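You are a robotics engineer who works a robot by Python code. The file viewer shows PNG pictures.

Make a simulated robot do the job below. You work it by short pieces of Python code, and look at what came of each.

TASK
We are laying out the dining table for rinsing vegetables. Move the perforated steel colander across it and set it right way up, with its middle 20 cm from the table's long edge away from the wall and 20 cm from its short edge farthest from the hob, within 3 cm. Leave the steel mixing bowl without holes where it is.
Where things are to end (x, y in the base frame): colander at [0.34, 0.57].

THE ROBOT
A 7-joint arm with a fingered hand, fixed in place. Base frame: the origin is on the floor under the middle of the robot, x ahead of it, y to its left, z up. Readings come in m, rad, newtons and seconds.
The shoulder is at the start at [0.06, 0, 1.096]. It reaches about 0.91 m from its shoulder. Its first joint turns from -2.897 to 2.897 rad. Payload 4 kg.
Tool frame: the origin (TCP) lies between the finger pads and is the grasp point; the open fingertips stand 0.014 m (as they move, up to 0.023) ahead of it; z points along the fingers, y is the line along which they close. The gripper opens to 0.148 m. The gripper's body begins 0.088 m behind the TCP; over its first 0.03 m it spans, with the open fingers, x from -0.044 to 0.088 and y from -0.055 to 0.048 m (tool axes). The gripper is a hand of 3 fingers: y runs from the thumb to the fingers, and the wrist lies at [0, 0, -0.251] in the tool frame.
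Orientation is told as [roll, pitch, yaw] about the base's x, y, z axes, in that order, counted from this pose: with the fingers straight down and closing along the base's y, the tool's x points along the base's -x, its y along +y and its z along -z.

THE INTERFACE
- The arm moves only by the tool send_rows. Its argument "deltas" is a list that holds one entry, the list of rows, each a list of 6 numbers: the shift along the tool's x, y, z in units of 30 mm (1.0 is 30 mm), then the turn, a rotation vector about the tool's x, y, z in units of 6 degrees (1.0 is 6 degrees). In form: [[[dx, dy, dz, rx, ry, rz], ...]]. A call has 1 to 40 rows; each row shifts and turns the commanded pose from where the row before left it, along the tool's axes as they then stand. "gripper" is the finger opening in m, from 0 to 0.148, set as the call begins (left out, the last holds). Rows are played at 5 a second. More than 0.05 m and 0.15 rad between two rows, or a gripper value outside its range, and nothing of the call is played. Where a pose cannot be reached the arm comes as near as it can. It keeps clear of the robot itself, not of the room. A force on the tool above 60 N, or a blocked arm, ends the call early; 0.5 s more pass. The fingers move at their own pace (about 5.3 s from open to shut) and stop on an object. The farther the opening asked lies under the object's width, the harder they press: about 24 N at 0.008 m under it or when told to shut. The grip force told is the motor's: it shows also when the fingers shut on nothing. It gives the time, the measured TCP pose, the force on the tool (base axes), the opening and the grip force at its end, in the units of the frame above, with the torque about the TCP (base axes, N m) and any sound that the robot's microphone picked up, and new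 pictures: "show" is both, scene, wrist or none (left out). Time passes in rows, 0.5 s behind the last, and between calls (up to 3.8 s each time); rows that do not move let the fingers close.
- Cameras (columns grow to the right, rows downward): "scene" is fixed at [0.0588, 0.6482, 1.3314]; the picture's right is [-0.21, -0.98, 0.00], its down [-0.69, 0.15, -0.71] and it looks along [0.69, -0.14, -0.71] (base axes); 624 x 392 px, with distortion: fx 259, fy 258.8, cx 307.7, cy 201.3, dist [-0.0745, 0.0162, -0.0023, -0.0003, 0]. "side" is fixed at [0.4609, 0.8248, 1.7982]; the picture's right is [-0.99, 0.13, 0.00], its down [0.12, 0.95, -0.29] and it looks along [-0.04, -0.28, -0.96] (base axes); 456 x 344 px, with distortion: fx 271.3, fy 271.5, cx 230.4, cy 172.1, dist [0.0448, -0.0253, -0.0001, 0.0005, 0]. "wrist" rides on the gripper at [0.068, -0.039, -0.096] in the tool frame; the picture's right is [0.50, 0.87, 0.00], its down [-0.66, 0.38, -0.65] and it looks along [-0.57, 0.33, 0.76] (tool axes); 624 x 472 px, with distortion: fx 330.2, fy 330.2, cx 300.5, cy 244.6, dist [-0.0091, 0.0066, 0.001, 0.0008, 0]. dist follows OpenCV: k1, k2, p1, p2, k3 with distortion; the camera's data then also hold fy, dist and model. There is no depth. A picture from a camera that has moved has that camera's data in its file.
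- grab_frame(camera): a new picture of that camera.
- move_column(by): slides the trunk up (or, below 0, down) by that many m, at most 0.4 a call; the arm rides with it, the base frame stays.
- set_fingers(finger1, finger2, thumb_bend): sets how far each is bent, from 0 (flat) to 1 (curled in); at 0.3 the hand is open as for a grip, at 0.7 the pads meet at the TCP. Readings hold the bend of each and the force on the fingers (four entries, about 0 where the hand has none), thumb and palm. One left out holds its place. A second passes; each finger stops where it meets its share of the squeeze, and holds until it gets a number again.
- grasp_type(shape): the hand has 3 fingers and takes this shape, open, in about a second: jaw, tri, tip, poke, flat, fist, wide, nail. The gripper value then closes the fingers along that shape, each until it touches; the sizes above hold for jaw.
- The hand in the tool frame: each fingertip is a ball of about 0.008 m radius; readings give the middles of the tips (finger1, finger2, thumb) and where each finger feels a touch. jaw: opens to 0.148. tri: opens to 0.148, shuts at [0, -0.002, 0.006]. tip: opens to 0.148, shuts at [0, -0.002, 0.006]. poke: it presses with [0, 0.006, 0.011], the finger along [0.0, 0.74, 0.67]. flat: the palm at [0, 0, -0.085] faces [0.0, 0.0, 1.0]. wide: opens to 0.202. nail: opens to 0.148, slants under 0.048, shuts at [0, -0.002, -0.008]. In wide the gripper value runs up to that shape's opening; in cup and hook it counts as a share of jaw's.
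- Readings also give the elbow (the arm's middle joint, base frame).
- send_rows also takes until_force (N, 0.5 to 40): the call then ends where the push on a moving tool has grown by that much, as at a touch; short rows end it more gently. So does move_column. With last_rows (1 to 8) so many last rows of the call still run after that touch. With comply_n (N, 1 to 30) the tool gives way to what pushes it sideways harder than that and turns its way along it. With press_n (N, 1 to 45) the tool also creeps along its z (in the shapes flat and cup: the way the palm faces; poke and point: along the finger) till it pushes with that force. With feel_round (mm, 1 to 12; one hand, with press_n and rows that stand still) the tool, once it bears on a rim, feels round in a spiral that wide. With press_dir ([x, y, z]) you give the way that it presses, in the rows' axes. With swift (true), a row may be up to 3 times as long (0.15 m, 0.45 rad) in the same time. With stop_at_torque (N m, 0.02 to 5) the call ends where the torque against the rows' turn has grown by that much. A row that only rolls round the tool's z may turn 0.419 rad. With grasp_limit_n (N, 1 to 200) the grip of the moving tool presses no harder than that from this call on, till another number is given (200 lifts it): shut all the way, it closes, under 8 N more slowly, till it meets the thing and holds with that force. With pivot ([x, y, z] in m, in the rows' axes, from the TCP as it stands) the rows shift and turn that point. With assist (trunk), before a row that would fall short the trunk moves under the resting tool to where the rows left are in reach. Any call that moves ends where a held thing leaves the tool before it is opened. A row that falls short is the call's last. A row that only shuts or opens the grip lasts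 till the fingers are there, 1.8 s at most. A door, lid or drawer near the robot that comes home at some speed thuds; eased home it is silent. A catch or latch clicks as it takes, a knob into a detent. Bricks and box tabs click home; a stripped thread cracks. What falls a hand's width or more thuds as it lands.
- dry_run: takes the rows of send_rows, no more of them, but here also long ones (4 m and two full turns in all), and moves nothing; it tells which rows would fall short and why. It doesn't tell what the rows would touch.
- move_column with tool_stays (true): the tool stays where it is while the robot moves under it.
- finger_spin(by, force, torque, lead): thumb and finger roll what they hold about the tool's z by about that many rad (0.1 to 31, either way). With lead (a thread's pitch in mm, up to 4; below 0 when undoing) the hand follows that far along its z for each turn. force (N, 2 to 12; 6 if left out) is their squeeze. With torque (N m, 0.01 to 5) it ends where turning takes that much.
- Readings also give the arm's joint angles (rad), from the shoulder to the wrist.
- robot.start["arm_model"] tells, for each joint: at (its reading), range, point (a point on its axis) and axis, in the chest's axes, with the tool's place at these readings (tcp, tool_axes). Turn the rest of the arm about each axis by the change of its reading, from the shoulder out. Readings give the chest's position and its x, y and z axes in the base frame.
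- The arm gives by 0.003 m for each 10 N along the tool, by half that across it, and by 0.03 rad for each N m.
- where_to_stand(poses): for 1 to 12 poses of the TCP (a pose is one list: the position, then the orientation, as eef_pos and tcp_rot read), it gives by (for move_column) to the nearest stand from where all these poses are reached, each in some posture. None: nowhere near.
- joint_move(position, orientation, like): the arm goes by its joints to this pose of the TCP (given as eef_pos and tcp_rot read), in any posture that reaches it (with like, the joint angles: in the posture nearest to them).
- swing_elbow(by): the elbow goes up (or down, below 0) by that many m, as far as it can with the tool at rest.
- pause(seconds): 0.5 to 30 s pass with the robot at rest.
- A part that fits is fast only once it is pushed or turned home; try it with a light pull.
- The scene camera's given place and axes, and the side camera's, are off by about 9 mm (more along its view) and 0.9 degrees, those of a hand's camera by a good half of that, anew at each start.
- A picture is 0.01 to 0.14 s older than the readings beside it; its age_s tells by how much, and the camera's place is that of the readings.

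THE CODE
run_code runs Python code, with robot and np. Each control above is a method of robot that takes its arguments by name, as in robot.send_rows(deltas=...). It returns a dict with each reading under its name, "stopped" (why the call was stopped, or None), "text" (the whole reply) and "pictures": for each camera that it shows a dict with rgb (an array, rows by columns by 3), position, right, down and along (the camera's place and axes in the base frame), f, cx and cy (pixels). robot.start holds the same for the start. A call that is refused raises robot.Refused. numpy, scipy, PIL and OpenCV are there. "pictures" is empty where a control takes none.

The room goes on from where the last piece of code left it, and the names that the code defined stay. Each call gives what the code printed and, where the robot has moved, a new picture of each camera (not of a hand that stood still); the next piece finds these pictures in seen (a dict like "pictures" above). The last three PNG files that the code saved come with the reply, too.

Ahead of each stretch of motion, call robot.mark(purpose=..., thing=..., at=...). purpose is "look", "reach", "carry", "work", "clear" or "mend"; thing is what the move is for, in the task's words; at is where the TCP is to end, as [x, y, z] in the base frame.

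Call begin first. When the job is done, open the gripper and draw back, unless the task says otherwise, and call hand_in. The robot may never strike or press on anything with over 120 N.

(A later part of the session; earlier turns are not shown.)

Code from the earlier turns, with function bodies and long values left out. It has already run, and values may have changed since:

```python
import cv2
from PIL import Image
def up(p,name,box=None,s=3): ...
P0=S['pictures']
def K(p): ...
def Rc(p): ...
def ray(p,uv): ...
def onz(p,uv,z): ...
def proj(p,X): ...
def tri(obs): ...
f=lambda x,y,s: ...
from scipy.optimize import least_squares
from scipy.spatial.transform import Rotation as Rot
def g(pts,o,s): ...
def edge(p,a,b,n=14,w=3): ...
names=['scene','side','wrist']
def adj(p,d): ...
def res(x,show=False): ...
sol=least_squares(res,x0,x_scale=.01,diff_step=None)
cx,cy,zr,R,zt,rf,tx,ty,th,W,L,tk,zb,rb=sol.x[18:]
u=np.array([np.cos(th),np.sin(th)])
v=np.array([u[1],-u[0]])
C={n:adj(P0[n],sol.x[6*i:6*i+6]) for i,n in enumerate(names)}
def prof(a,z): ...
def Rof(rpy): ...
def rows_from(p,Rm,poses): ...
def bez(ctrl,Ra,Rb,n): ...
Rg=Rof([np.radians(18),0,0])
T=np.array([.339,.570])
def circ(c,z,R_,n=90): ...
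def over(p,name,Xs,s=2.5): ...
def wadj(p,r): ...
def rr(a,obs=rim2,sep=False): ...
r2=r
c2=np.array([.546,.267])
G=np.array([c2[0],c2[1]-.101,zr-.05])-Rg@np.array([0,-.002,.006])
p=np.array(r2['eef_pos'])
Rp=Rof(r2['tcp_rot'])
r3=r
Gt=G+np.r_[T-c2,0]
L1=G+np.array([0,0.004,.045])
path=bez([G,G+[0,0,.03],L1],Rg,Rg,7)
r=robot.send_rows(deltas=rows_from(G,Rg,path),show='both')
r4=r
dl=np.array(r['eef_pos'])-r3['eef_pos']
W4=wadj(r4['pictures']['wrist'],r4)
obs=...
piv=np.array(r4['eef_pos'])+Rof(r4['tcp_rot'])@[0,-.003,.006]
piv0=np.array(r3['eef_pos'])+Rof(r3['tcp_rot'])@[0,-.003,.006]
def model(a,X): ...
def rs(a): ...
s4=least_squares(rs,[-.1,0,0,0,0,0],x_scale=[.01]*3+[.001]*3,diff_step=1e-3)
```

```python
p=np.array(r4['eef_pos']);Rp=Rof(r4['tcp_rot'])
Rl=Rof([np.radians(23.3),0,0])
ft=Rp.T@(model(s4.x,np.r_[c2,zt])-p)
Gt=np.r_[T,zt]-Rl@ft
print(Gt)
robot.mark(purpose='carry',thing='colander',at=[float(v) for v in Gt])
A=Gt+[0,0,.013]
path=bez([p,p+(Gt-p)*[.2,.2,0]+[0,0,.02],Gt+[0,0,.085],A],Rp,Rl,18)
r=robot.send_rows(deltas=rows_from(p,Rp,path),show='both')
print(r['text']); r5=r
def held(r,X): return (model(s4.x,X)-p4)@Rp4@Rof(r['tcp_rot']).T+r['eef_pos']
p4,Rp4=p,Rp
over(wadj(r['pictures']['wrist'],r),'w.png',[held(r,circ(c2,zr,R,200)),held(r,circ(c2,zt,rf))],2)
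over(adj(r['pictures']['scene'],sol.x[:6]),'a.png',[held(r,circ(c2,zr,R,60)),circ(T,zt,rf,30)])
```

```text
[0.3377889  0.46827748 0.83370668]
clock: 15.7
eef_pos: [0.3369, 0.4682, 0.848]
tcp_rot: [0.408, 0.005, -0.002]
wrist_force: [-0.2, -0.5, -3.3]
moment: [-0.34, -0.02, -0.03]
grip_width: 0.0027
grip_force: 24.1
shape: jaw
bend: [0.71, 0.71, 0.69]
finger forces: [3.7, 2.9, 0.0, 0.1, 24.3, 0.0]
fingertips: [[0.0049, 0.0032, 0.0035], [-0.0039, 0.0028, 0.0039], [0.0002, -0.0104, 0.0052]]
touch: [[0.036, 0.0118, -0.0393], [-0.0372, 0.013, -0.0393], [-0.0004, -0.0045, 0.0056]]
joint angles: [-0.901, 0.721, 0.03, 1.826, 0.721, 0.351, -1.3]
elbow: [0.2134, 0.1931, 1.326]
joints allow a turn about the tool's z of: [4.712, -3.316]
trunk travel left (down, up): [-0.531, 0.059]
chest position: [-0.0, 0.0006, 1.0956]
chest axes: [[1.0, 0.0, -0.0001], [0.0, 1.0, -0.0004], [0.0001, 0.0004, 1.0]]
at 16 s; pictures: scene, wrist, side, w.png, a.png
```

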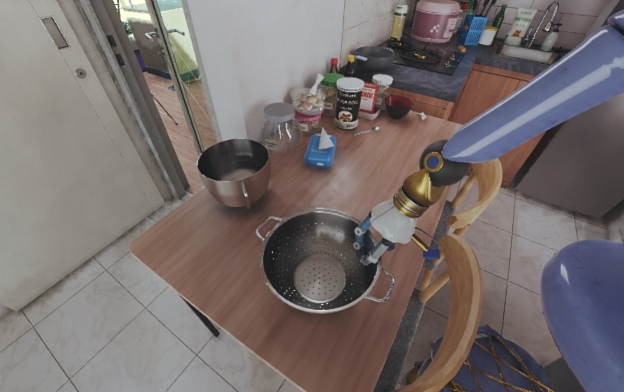

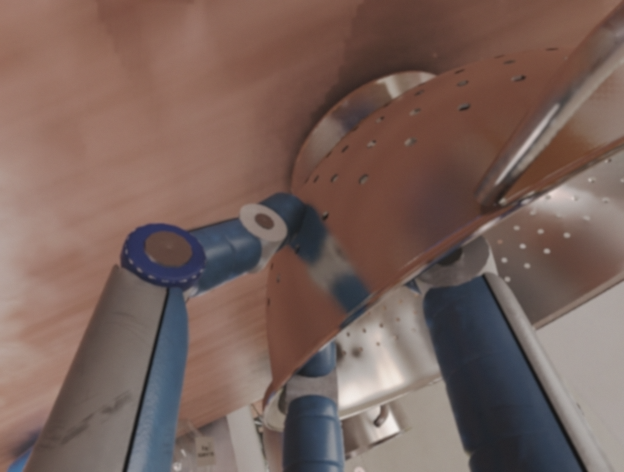

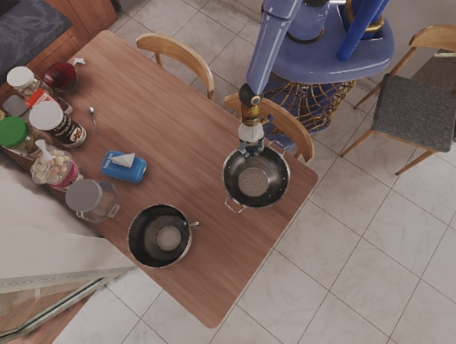

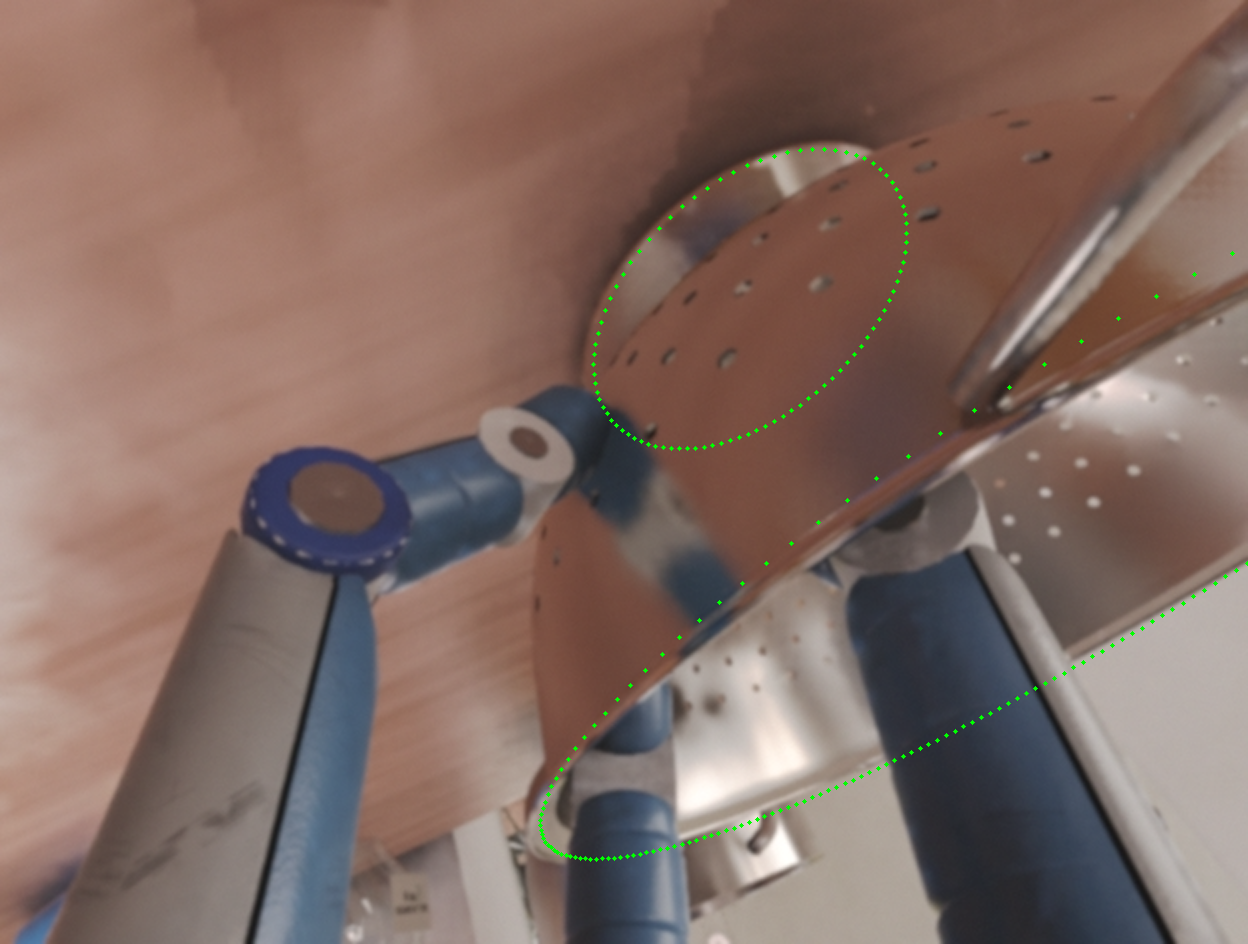

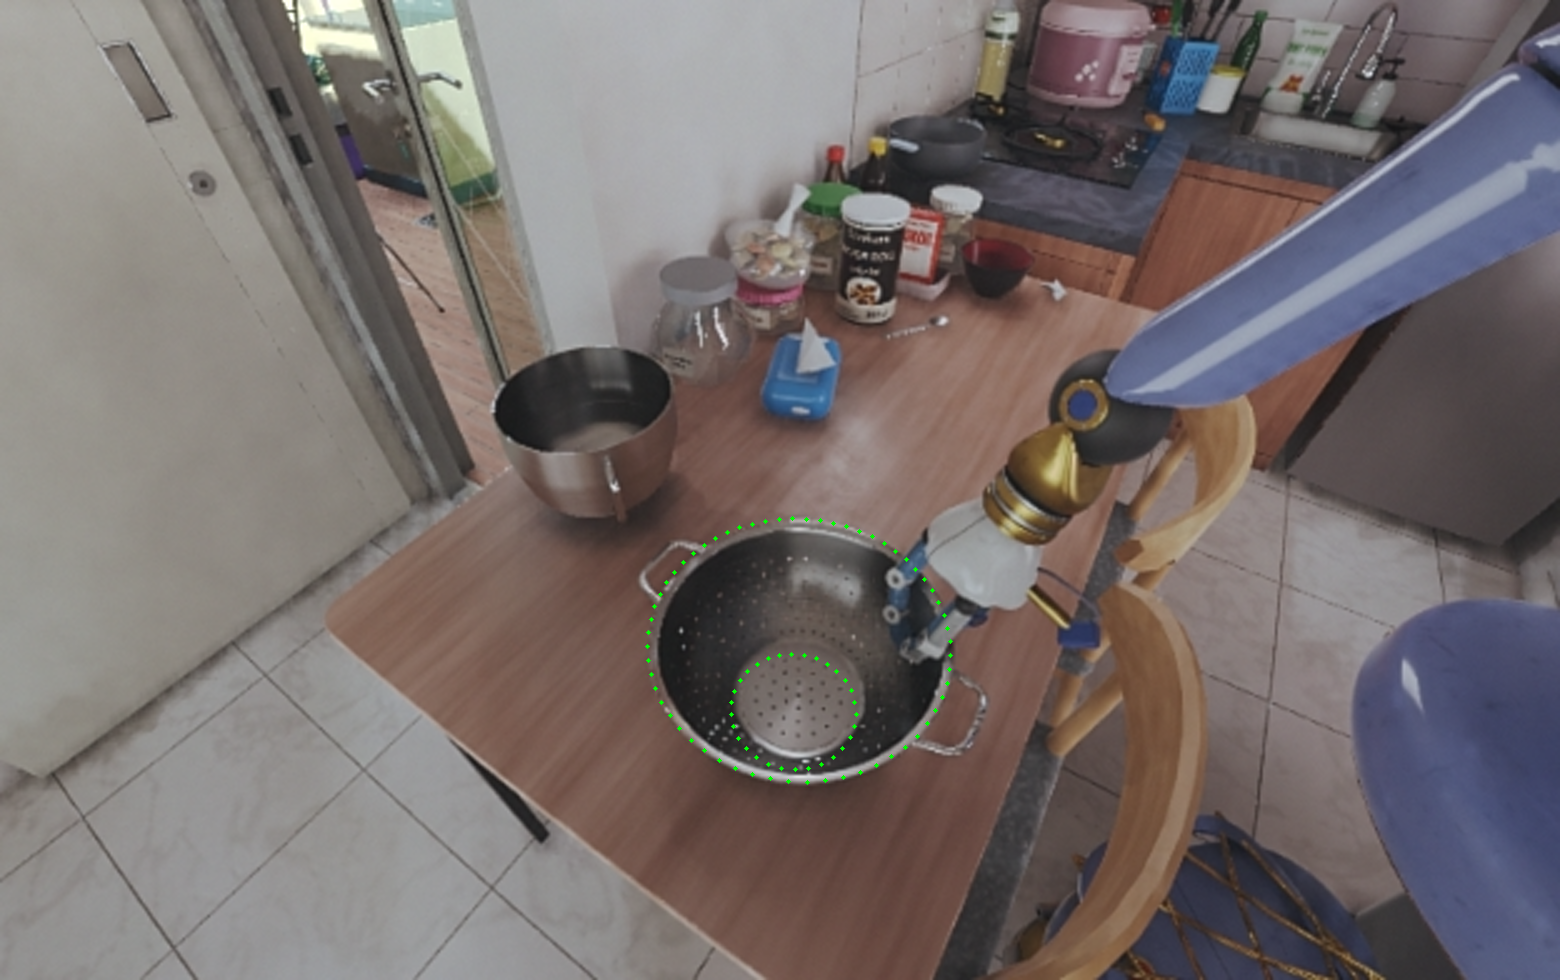

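```python
p=np.array(r5['eef_pos']);Rp=Rof(r5['tcp_rot'])
dz=np.cumsum([.004,.004,.003,.002,.0015,.001,.001])
path=[(p+[0,0,-d],Rp) for d in dz]
r=robot.send_rows(deltas=rows_from(p,Rp,path),until_force=3.0)
print(r['text']); r6=r
```

```text
clock: 17.6
eef_pos: [0.3385, 0.4675, 0.8323]
tcp_rot: [0.413, 0.007, 0.0]
wrist_force: [0.4, -1.2, -1.5]
moment: [-0.18, -0.02, 0.03]
grip_width: 0.0026
grip_force: 24.2
shape: jaw
bend: [0.71, 0.71, 0.69]
finger forces: [2.2, 1.6, 0.0, 0.1, 23.6, 0.0]
fingertips: [[0.0049, 0.0032, 0.0035], [-0.0039, 0.0028, 0.0039], [0.0002, -0.0104, 0.0052]]
touch: [[0.0359, 0.0124, -0.0391], [-0.0375, 0.0109, -0.0392], [-0.0005, -0.0046, 0.0065]]
joint angles: [-0.867, 0.757, 0.068, 1.822, 0.737, 0.309, -1.335]
elbow: [0.2242, 0.1988, 1.3154]
joints allow a turn about the tool's z of: [4.712, -3.316]
trunk travel left (down, up): [-0.531, 0.059]
chest position: [-0.0, 0.0005, 1.0956]
chest axes: [[1.0, 0.0, -0.0001], [0.0, 1.0, -0.0003], [0.0001, 0.0003, 1.0]]
at 18 s; pictures: scene, wrist, side
```

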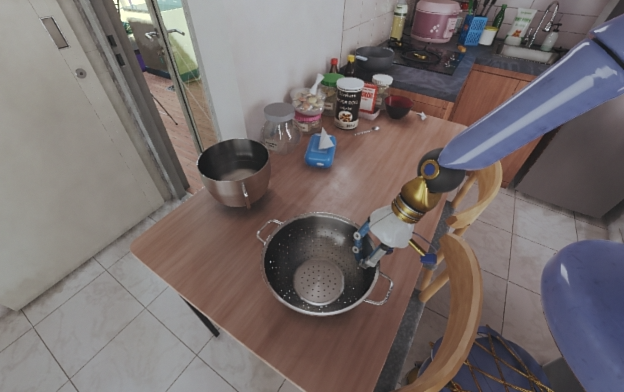

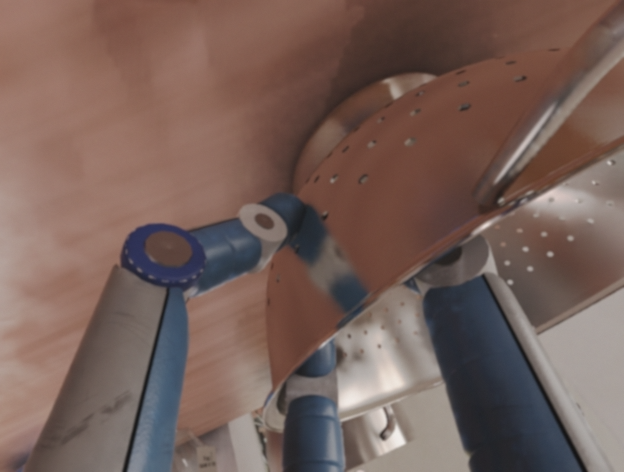

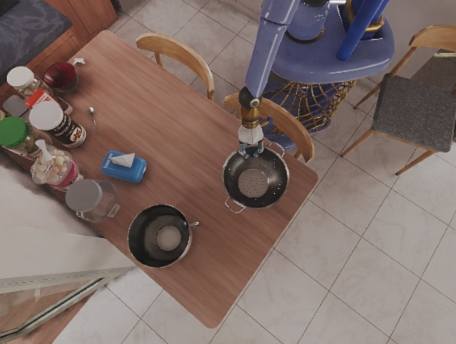

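```python
p=np.array(r6['eef_pos']);Rp=Rof(r6['tcp_rot'])
q=p+Rp@[0,.014,-.003]
e=q-Rg[:,2]*.17
path=[(p,Rp)]*2+bez([p,q],Rp,Rp,7)+bez([q,e],Rp,Rg,11)
robot.mark(purpose='clear',thing='colander',at=[float(v) for v in e])
r=robot.send_rows(deltas=rows_from(p,Rp,path),gripper=0.075)
print(r['text']); r7=r
```

```text
clock: 23.6
eef_pos: [0.3374, 0.4279, 1.0028]
tcp_rot: [0.308, -0.005, -0.003]
wrist_force: [0.8, -0.3, -0.3]
moment: [0.05, 0.01, 0.01]
grip_width: 0.0748
grip_force: 0.0
shape: jaw
bend: [0.5, 0.5, 0.5]
finger forces: [0.0, 0.0, 0.0, 0.0, 0.0, 0.0]
fingertips: [[0.0391, 0.0234, 0.0058], [-0.0378, 0.0234, 0.0059], [0.0001, -0.0461, 0.0064]]
joint angles: [-1.08, 0.391, -0.218, 1.791, 0.4, 0.761, -0.944]
elbow: [0.1419, 0.1403, 1.3952]
joints allow a turn about the tool's z of: [4.363, -3.142]
trunk travel left (down, up): [-0.531, 0.059]
chest position: [-0.0001, 0.0004, 1.0956]
chest axes: [[1.0, 0.0, 0.0], [0.0, 1.0, -0.0002], [0.0, 0.0002, 1.0]]
at 24 s; pictures: scene, wrist, side
```

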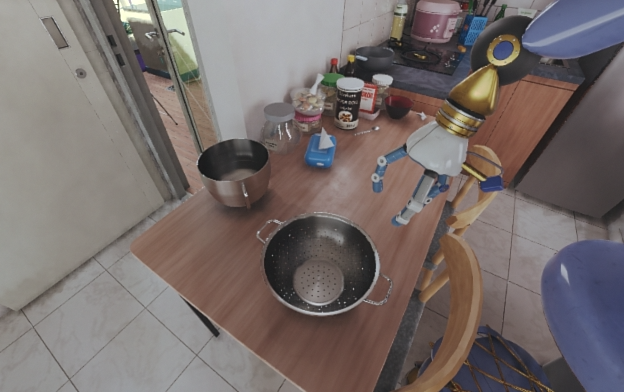

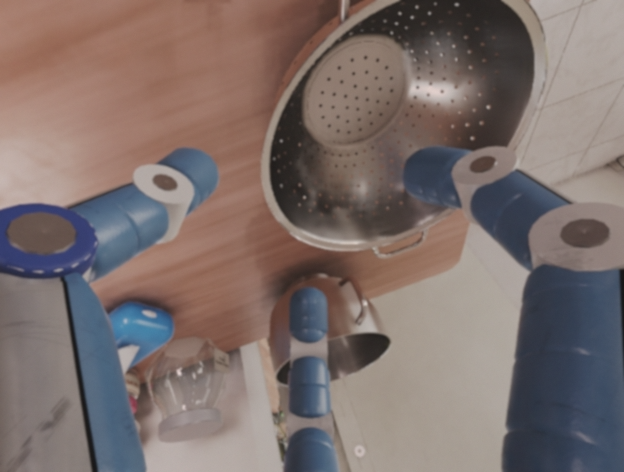

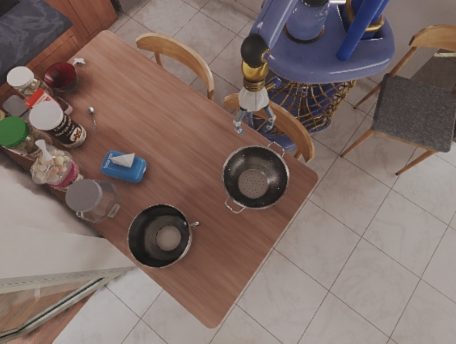

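```python
old=dict(seen)
r=robot.pause(seconds=1.0)
N={n:robot.grab_frame(camera=n)['pictures'][n] for n in names}
print([np.abs(cv2.GaussianBlur(N[n]['rgb'].astype(float)-old[n]['rgb'],(5,5),0)).max() for n in names])
Cs=adj(N['scene'],sol.x[:6]);Cd=adj(N['side'],sol.x[6:12]);Cw=wadj(N['wrist'],r)
for c,uv in((Cs,(318.5,281.5)),(Cd,(252.5,183)),(Cw,(355,93))):
    X=onz(c,uv,zb)[0];print(np.round(X,3),np.round([(X[:2]-[tx,ty])@u,(X[:2]-[tx,ty])@v],3))
over(Cs,'a.png',[circ((.34,.57),zr,R,60),circ((.34,.57),zb,rb,24)])
over(Cd,'b.png',[circ((.34,.57),zr,R,40)],3)
Image.fromarray(np.clip(np.abs(N['side']['rgb'].astype(int)-P0['side']['rgb'])*3,0,255).astype(np.uint8)).resize((912,688)).save('d.png')
```

```text
[np.float64(28.9453125), np.float64(34.9375), np.float64(52.234375)]
[0.331 0.569 0.773] [0.196 0.196]
[0.334 0.569 0.773] [0.198 0.198]
[0.333 0.565 0.773] [0.195 0.2  ]
at 25 s; pictures: scene, wrist, side, a.png, b.png, d.png
```

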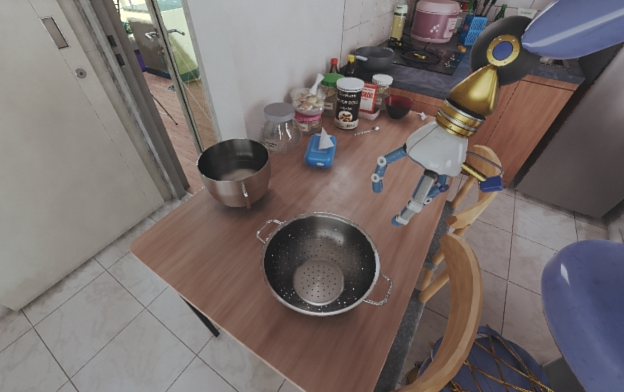

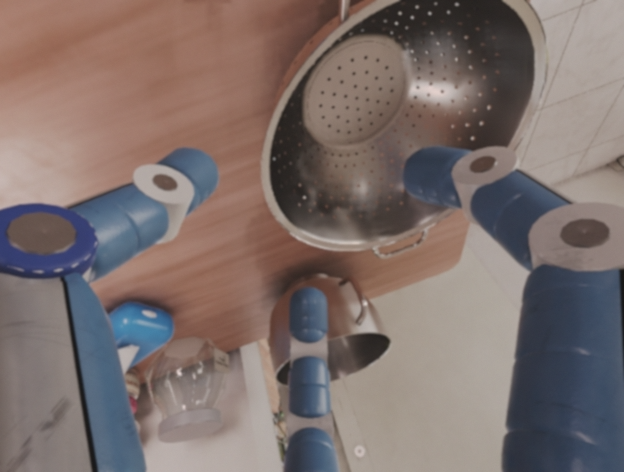

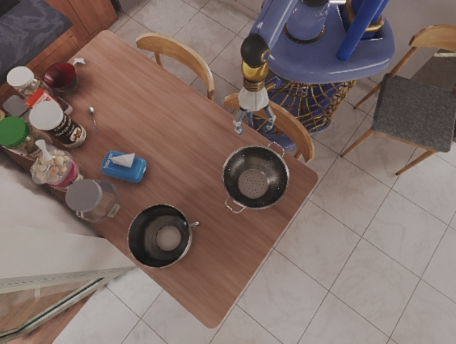

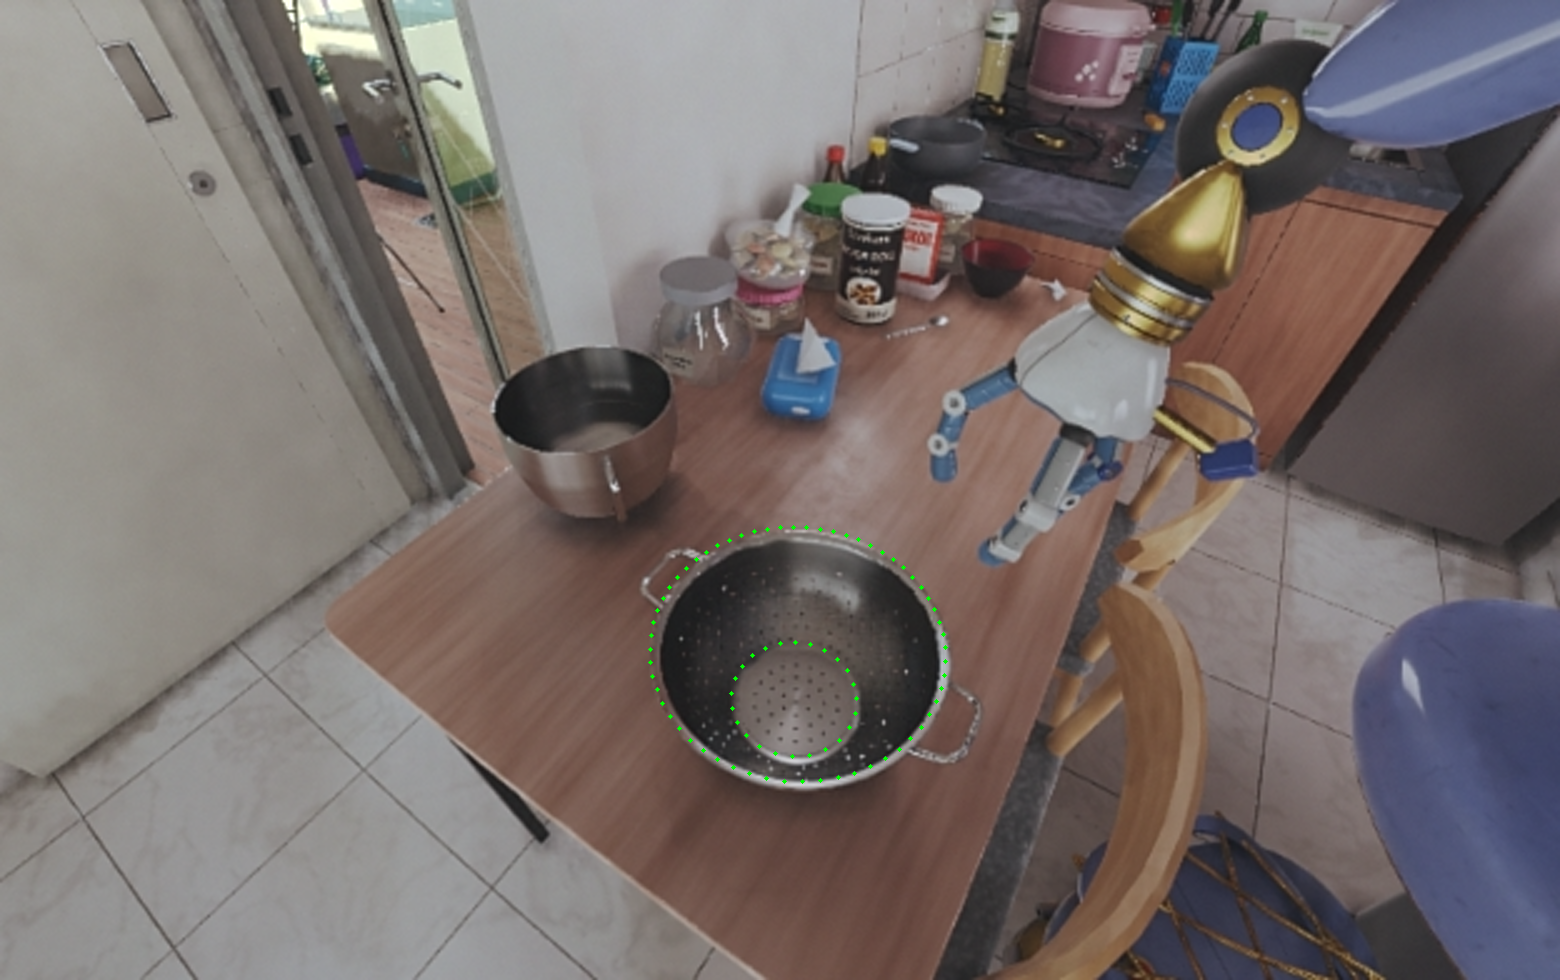

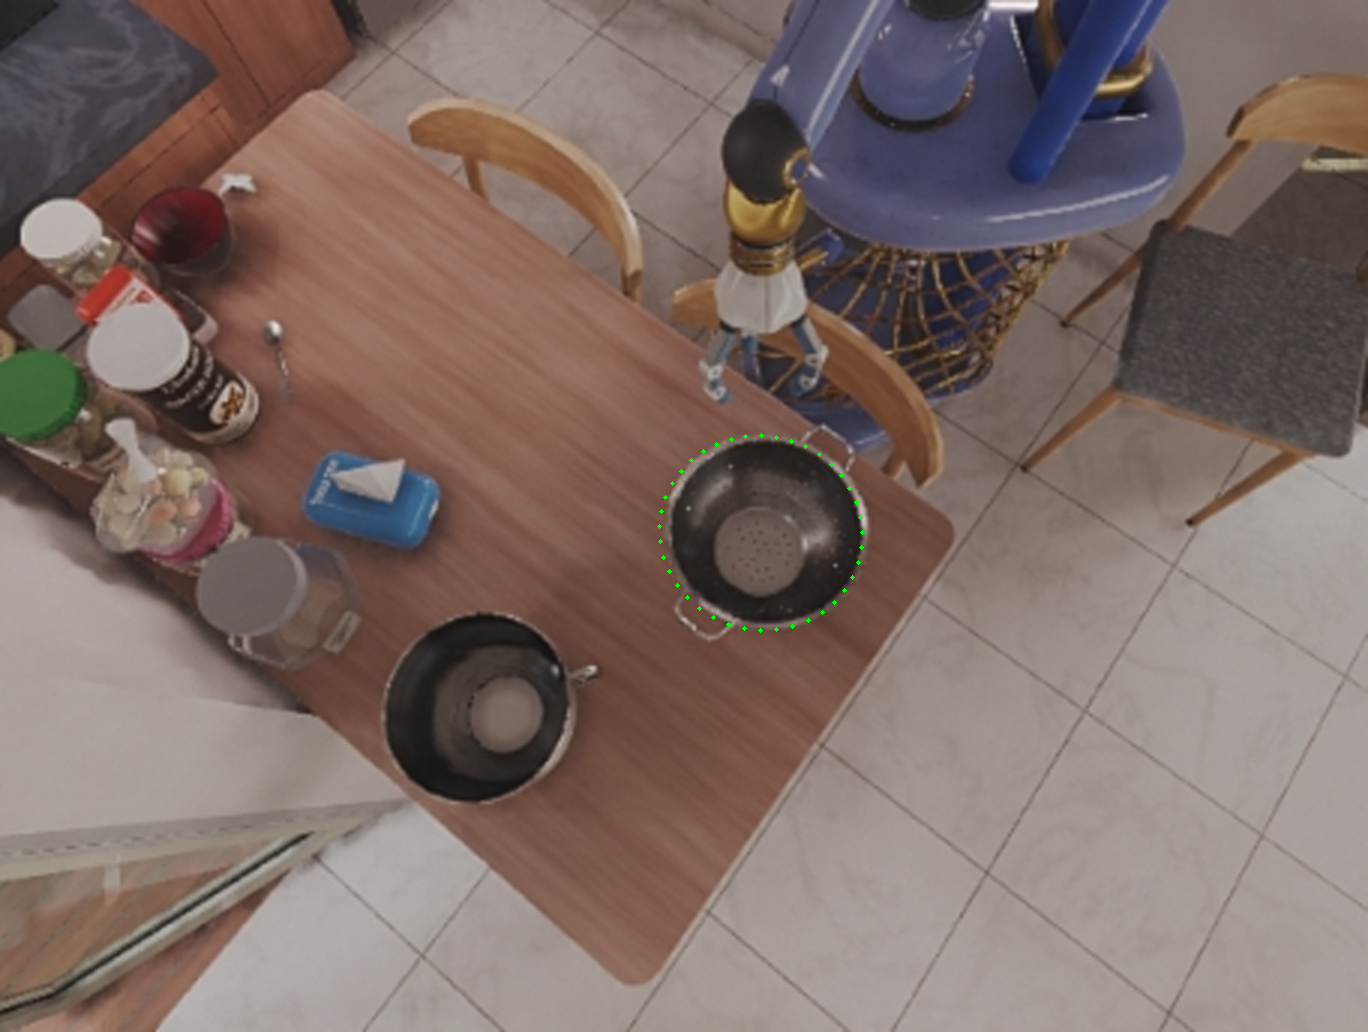

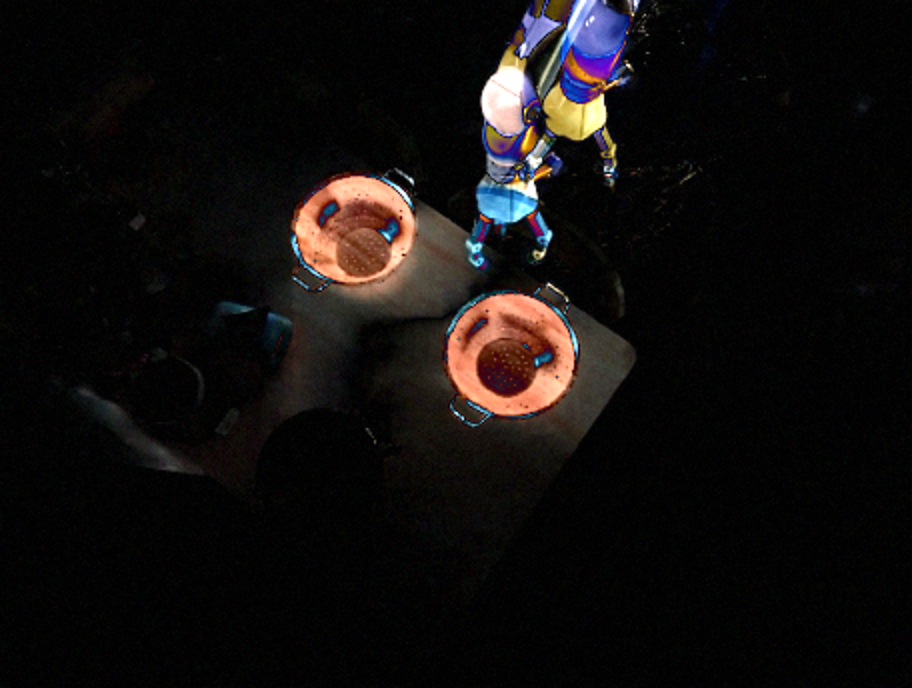

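```python
robot.pause(seconds=1.5)
M={n:robot.grab_frame(camera=n)['pictures'][n] for n in names}
gr=lambda p:cv2.cvtColor(p['rgb'],cv2.COLOR_RGB2GRAY)
mask=np.zeros((472,624),np.uint8);cv2.circle(mask,(355,93),35,255,-1)
pt=cv2.goodFeaturesToTrack(gr(old['wrist']),20,.05,5,mask=mask)
for B in (N,M):
    q,_,_=cv2.calcOpticalFlowPyrLK(gr(old['wrist']),gr(B['wrist']),pt,None,winSize=(11,11),maxLevel=0)
    print(np.median((q-pt).reshape(-1,2),0))
print([np.abs(cv2.GaussianBlur(N[n]['rgb'].astype(float)-M[n]['rgb'],(5,5),0)).max() for n in names])
```

```text
[0.14276123 0.04864502]
[0.1709137  0.06227493]
[np.float64(11.6171875), np.float64(6.87109375), np.float64(27.28125)]
at 26 s; pictures: scene, wrist, side
```

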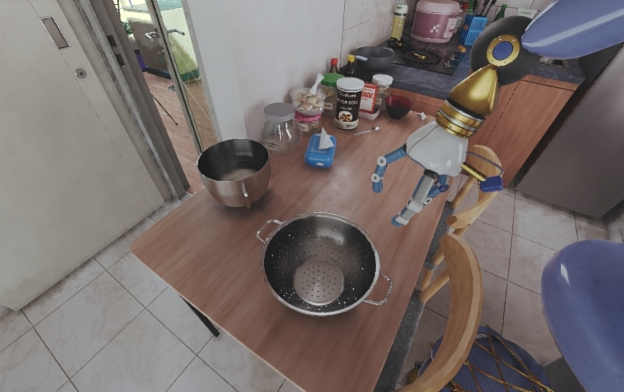

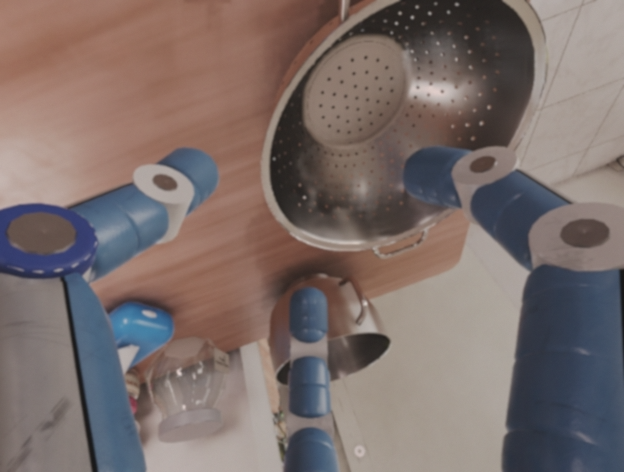

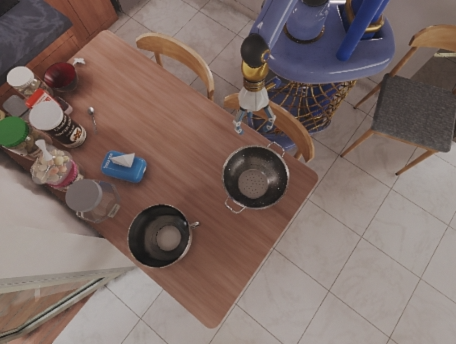

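Request:
hand_in()

```text
Handed in.
```

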